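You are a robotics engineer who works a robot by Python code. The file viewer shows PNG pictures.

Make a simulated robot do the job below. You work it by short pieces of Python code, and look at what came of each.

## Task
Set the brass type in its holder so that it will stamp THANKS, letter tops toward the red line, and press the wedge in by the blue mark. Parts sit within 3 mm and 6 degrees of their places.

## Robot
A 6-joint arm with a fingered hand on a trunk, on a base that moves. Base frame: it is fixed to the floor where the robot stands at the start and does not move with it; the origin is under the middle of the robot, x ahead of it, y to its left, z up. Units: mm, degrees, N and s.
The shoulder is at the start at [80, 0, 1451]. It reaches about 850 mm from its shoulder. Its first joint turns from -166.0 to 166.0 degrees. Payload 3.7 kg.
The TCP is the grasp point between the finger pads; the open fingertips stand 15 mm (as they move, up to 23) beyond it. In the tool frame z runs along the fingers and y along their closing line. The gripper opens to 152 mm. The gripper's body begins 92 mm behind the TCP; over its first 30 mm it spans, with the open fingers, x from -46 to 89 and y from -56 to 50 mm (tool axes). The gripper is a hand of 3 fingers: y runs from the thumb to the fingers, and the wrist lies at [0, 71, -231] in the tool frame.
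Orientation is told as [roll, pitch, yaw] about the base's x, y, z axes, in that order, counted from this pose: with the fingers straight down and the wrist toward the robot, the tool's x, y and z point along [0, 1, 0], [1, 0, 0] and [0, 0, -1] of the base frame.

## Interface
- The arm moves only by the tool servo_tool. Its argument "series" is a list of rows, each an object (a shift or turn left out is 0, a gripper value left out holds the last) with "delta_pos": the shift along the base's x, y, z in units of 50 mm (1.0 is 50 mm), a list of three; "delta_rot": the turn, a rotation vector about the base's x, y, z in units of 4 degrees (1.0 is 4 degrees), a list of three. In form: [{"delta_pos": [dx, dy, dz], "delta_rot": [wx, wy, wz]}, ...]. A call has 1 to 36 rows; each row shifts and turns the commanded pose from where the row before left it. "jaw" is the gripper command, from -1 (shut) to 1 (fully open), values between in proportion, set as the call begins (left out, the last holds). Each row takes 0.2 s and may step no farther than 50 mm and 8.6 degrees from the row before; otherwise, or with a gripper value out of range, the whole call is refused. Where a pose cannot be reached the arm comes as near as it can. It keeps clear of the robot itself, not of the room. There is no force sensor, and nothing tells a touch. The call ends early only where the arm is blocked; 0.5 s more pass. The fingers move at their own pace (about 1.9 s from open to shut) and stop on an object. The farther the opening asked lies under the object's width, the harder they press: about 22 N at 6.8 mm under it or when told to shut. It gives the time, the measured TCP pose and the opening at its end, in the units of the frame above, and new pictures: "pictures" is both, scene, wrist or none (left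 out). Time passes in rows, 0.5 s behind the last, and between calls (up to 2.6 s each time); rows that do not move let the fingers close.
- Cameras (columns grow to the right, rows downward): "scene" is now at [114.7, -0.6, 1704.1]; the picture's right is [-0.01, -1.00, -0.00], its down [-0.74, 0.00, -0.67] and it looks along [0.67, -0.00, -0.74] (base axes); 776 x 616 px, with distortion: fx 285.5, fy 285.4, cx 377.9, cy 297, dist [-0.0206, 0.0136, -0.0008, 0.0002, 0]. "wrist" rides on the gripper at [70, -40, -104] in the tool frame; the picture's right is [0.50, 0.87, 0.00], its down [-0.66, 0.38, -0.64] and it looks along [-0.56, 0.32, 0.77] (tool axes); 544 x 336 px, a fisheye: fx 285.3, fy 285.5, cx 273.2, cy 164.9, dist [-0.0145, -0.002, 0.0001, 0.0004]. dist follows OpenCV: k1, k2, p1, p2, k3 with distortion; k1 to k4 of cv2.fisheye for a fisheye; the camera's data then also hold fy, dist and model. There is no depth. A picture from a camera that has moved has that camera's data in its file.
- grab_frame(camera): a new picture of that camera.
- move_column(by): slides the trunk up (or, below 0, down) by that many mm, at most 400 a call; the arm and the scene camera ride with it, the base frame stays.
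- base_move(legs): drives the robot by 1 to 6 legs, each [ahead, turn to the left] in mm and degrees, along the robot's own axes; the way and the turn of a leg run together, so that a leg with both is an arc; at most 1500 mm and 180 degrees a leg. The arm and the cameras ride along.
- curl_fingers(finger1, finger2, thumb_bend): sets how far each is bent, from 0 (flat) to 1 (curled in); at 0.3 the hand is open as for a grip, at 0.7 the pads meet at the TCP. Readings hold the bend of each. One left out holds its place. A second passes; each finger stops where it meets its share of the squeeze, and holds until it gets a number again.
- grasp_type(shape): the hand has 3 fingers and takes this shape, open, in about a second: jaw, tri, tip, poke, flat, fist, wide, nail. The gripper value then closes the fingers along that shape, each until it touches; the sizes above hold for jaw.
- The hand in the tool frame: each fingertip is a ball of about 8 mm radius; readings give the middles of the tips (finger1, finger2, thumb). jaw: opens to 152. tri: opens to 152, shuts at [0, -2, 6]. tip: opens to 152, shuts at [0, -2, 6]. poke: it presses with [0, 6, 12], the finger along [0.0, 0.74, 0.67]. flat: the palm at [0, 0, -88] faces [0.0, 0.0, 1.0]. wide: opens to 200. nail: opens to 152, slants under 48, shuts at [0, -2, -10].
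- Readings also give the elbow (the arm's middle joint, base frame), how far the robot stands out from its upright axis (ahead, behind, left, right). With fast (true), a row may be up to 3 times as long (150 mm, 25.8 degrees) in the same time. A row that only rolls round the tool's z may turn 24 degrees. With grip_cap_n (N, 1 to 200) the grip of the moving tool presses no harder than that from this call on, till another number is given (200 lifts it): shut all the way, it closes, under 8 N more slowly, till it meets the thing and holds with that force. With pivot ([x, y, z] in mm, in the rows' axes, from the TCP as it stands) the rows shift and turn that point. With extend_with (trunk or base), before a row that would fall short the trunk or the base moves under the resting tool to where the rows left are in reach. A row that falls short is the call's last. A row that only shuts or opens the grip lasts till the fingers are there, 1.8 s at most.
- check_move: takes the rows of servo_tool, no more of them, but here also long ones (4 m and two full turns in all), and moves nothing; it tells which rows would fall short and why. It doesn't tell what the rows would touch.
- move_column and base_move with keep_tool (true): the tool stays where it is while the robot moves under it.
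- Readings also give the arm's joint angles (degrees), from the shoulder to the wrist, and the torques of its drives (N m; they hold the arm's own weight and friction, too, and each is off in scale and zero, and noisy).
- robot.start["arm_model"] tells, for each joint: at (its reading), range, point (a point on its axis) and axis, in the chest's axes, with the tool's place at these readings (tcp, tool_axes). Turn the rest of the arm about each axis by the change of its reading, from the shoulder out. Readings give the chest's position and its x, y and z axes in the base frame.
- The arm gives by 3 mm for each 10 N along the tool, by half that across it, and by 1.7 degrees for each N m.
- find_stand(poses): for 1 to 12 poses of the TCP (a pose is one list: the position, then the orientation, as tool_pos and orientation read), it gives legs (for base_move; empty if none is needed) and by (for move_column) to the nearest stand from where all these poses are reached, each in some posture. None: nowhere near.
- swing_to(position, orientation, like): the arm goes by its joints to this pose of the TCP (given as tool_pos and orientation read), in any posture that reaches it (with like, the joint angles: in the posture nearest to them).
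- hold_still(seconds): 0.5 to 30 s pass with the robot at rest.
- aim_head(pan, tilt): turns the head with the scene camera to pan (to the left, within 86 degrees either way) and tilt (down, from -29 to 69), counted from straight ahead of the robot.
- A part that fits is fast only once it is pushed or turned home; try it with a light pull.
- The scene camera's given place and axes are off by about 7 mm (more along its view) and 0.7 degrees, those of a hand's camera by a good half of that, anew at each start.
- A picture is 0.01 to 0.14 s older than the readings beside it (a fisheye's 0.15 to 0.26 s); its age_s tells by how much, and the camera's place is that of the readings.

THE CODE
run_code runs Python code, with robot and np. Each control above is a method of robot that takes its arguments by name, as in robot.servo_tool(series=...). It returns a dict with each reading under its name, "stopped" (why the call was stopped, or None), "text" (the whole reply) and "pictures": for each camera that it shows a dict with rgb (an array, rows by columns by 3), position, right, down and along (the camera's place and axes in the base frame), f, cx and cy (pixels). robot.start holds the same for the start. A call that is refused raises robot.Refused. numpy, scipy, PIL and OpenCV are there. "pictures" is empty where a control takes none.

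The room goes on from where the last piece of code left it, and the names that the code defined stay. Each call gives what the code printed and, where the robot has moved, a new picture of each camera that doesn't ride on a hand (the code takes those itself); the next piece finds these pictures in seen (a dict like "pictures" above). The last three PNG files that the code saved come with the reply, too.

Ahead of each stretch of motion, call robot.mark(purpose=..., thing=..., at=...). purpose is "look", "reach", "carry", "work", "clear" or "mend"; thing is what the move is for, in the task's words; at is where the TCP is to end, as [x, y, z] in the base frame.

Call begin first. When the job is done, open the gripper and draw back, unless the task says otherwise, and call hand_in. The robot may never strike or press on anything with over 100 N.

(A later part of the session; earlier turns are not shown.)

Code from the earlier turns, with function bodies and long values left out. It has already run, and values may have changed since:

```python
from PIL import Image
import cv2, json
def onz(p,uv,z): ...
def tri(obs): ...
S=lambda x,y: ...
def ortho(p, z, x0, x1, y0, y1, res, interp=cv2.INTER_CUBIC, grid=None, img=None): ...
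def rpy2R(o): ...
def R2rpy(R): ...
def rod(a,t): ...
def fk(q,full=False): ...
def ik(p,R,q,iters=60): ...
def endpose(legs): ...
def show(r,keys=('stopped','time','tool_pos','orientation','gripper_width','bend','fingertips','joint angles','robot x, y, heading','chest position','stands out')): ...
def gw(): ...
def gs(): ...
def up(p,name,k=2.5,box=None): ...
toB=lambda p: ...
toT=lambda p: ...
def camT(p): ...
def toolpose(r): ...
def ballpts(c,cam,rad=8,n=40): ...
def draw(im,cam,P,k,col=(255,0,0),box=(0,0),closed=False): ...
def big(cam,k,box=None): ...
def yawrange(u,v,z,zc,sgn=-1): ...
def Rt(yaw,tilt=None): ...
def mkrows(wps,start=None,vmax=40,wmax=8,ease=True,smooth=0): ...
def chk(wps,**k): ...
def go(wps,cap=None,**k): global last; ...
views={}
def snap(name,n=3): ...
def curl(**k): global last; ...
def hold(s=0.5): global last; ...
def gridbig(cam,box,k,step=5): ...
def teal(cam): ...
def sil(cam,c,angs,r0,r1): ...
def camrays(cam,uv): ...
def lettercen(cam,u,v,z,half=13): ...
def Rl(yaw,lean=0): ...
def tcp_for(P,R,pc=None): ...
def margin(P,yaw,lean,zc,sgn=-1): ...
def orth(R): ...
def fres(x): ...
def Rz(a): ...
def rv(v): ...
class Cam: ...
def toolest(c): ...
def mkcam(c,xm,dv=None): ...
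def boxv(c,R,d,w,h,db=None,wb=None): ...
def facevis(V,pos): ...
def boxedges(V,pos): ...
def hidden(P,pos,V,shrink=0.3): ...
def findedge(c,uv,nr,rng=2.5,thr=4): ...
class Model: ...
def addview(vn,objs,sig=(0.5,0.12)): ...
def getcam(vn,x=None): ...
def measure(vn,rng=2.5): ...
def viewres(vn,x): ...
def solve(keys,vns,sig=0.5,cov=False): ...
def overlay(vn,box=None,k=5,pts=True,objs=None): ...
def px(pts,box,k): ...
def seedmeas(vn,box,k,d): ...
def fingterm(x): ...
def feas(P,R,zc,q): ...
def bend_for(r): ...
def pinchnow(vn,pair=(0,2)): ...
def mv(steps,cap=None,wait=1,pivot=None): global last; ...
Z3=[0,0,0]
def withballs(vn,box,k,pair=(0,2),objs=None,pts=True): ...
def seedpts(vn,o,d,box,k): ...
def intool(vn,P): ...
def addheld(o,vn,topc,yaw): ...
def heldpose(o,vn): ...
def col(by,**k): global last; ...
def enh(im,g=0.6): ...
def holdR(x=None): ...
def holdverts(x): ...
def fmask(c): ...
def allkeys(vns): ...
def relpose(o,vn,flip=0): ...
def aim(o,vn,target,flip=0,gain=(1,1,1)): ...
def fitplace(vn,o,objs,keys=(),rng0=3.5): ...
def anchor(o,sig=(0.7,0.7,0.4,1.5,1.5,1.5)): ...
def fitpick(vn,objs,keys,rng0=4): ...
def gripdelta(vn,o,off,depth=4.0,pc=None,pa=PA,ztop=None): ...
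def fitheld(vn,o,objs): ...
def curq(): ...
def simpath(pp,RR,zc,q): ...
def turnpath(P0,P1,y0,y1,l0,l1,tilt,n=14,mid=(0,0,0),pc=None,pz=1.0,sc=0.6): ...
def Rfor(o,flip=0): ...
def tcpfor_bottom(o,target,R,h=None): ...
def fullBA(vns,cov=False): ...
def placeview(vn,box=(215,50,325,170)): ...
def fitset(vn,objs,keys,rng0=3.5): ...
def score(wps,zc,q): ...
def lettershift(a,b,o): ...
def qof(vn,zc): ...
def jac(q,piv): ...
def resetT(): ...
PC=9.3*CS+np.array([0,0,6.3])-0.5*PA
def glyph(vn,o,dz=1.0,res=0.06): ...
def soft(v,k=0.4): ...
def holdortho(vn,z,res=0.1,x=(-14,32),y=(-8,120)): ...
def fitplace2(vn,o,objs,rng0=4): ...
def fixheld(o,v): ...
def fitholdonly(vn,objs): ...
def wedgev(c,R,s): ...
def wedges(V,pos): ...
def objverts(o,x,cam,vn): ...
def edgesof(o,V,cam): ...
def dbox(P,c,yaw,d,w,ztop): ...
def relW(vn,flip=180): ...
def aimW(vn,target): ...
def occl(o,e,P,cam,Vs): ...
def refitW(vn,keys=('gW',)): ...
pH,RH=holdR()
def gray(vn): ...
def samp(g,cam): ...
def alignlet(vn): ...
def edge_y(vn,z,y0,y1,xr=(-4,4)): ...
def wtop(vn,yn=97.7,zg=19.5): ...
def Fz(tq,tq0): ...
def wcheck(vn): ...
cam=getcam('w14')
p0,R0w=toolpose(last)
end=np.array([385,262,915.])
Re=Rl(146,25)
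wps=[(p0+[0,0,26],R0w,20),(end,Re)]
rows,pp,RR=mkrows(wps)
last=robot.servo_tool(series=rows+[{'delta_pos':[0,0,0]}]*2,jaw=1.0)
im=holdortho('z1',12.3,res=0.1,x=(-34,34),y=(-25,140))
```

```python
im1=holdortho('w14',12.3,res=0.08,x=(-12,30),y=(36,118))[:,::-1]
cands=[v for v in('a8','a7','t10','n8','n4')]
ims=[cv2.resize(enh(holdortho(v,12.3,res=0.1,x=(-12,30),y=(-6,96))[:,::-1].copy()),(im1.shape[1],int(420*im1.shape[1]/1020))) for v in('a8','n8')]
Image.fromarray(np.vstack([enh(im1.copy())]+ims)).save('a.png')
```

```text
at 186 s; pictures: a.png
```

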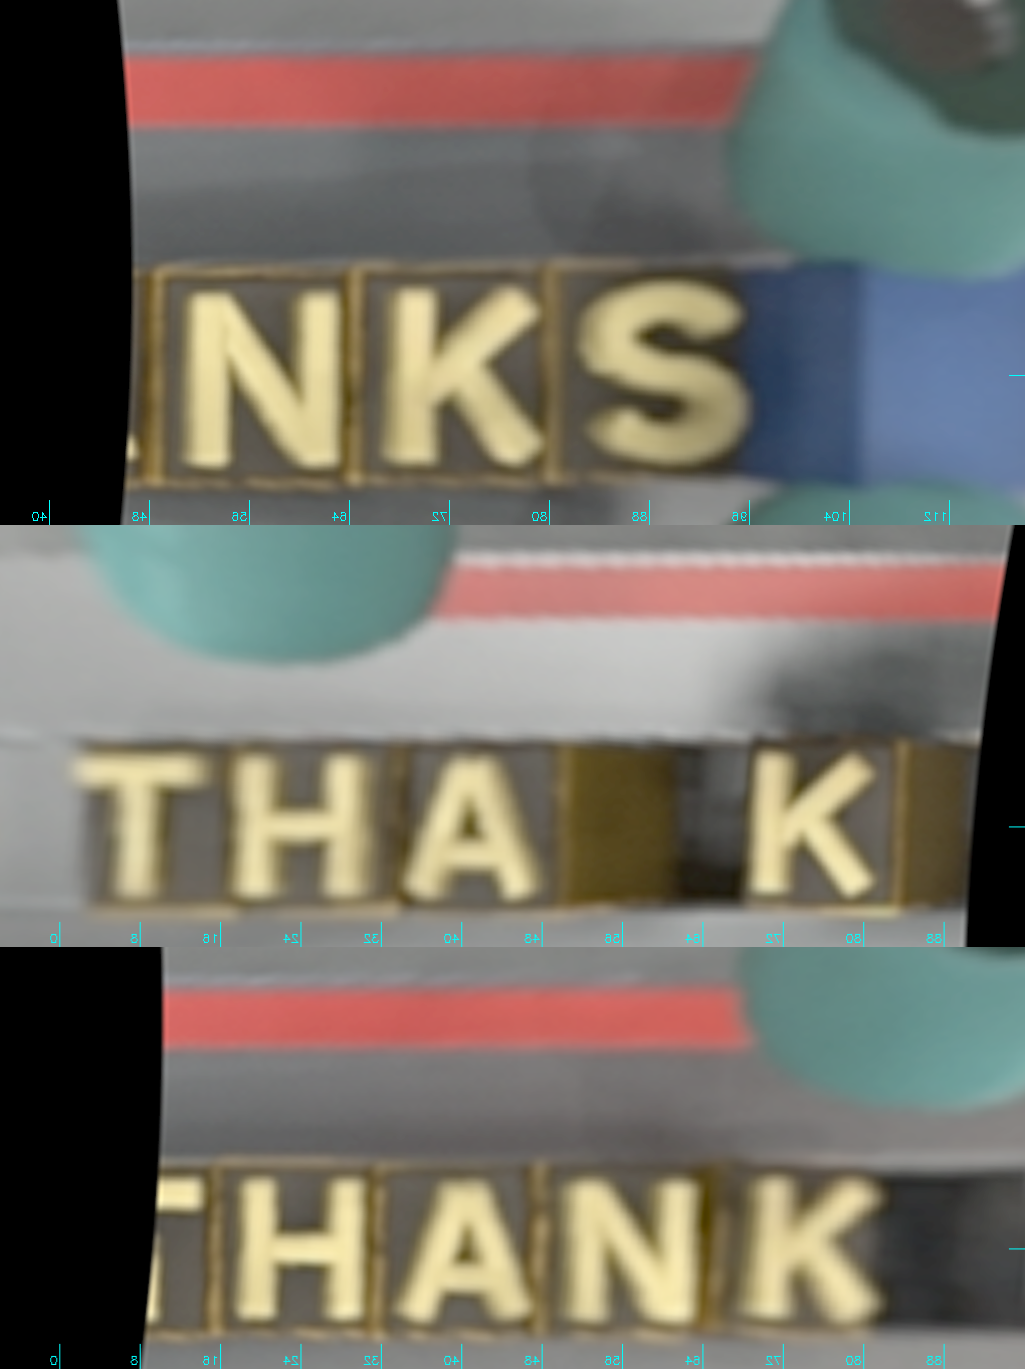

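Request:
hand_in()

```text
Handed in.
```

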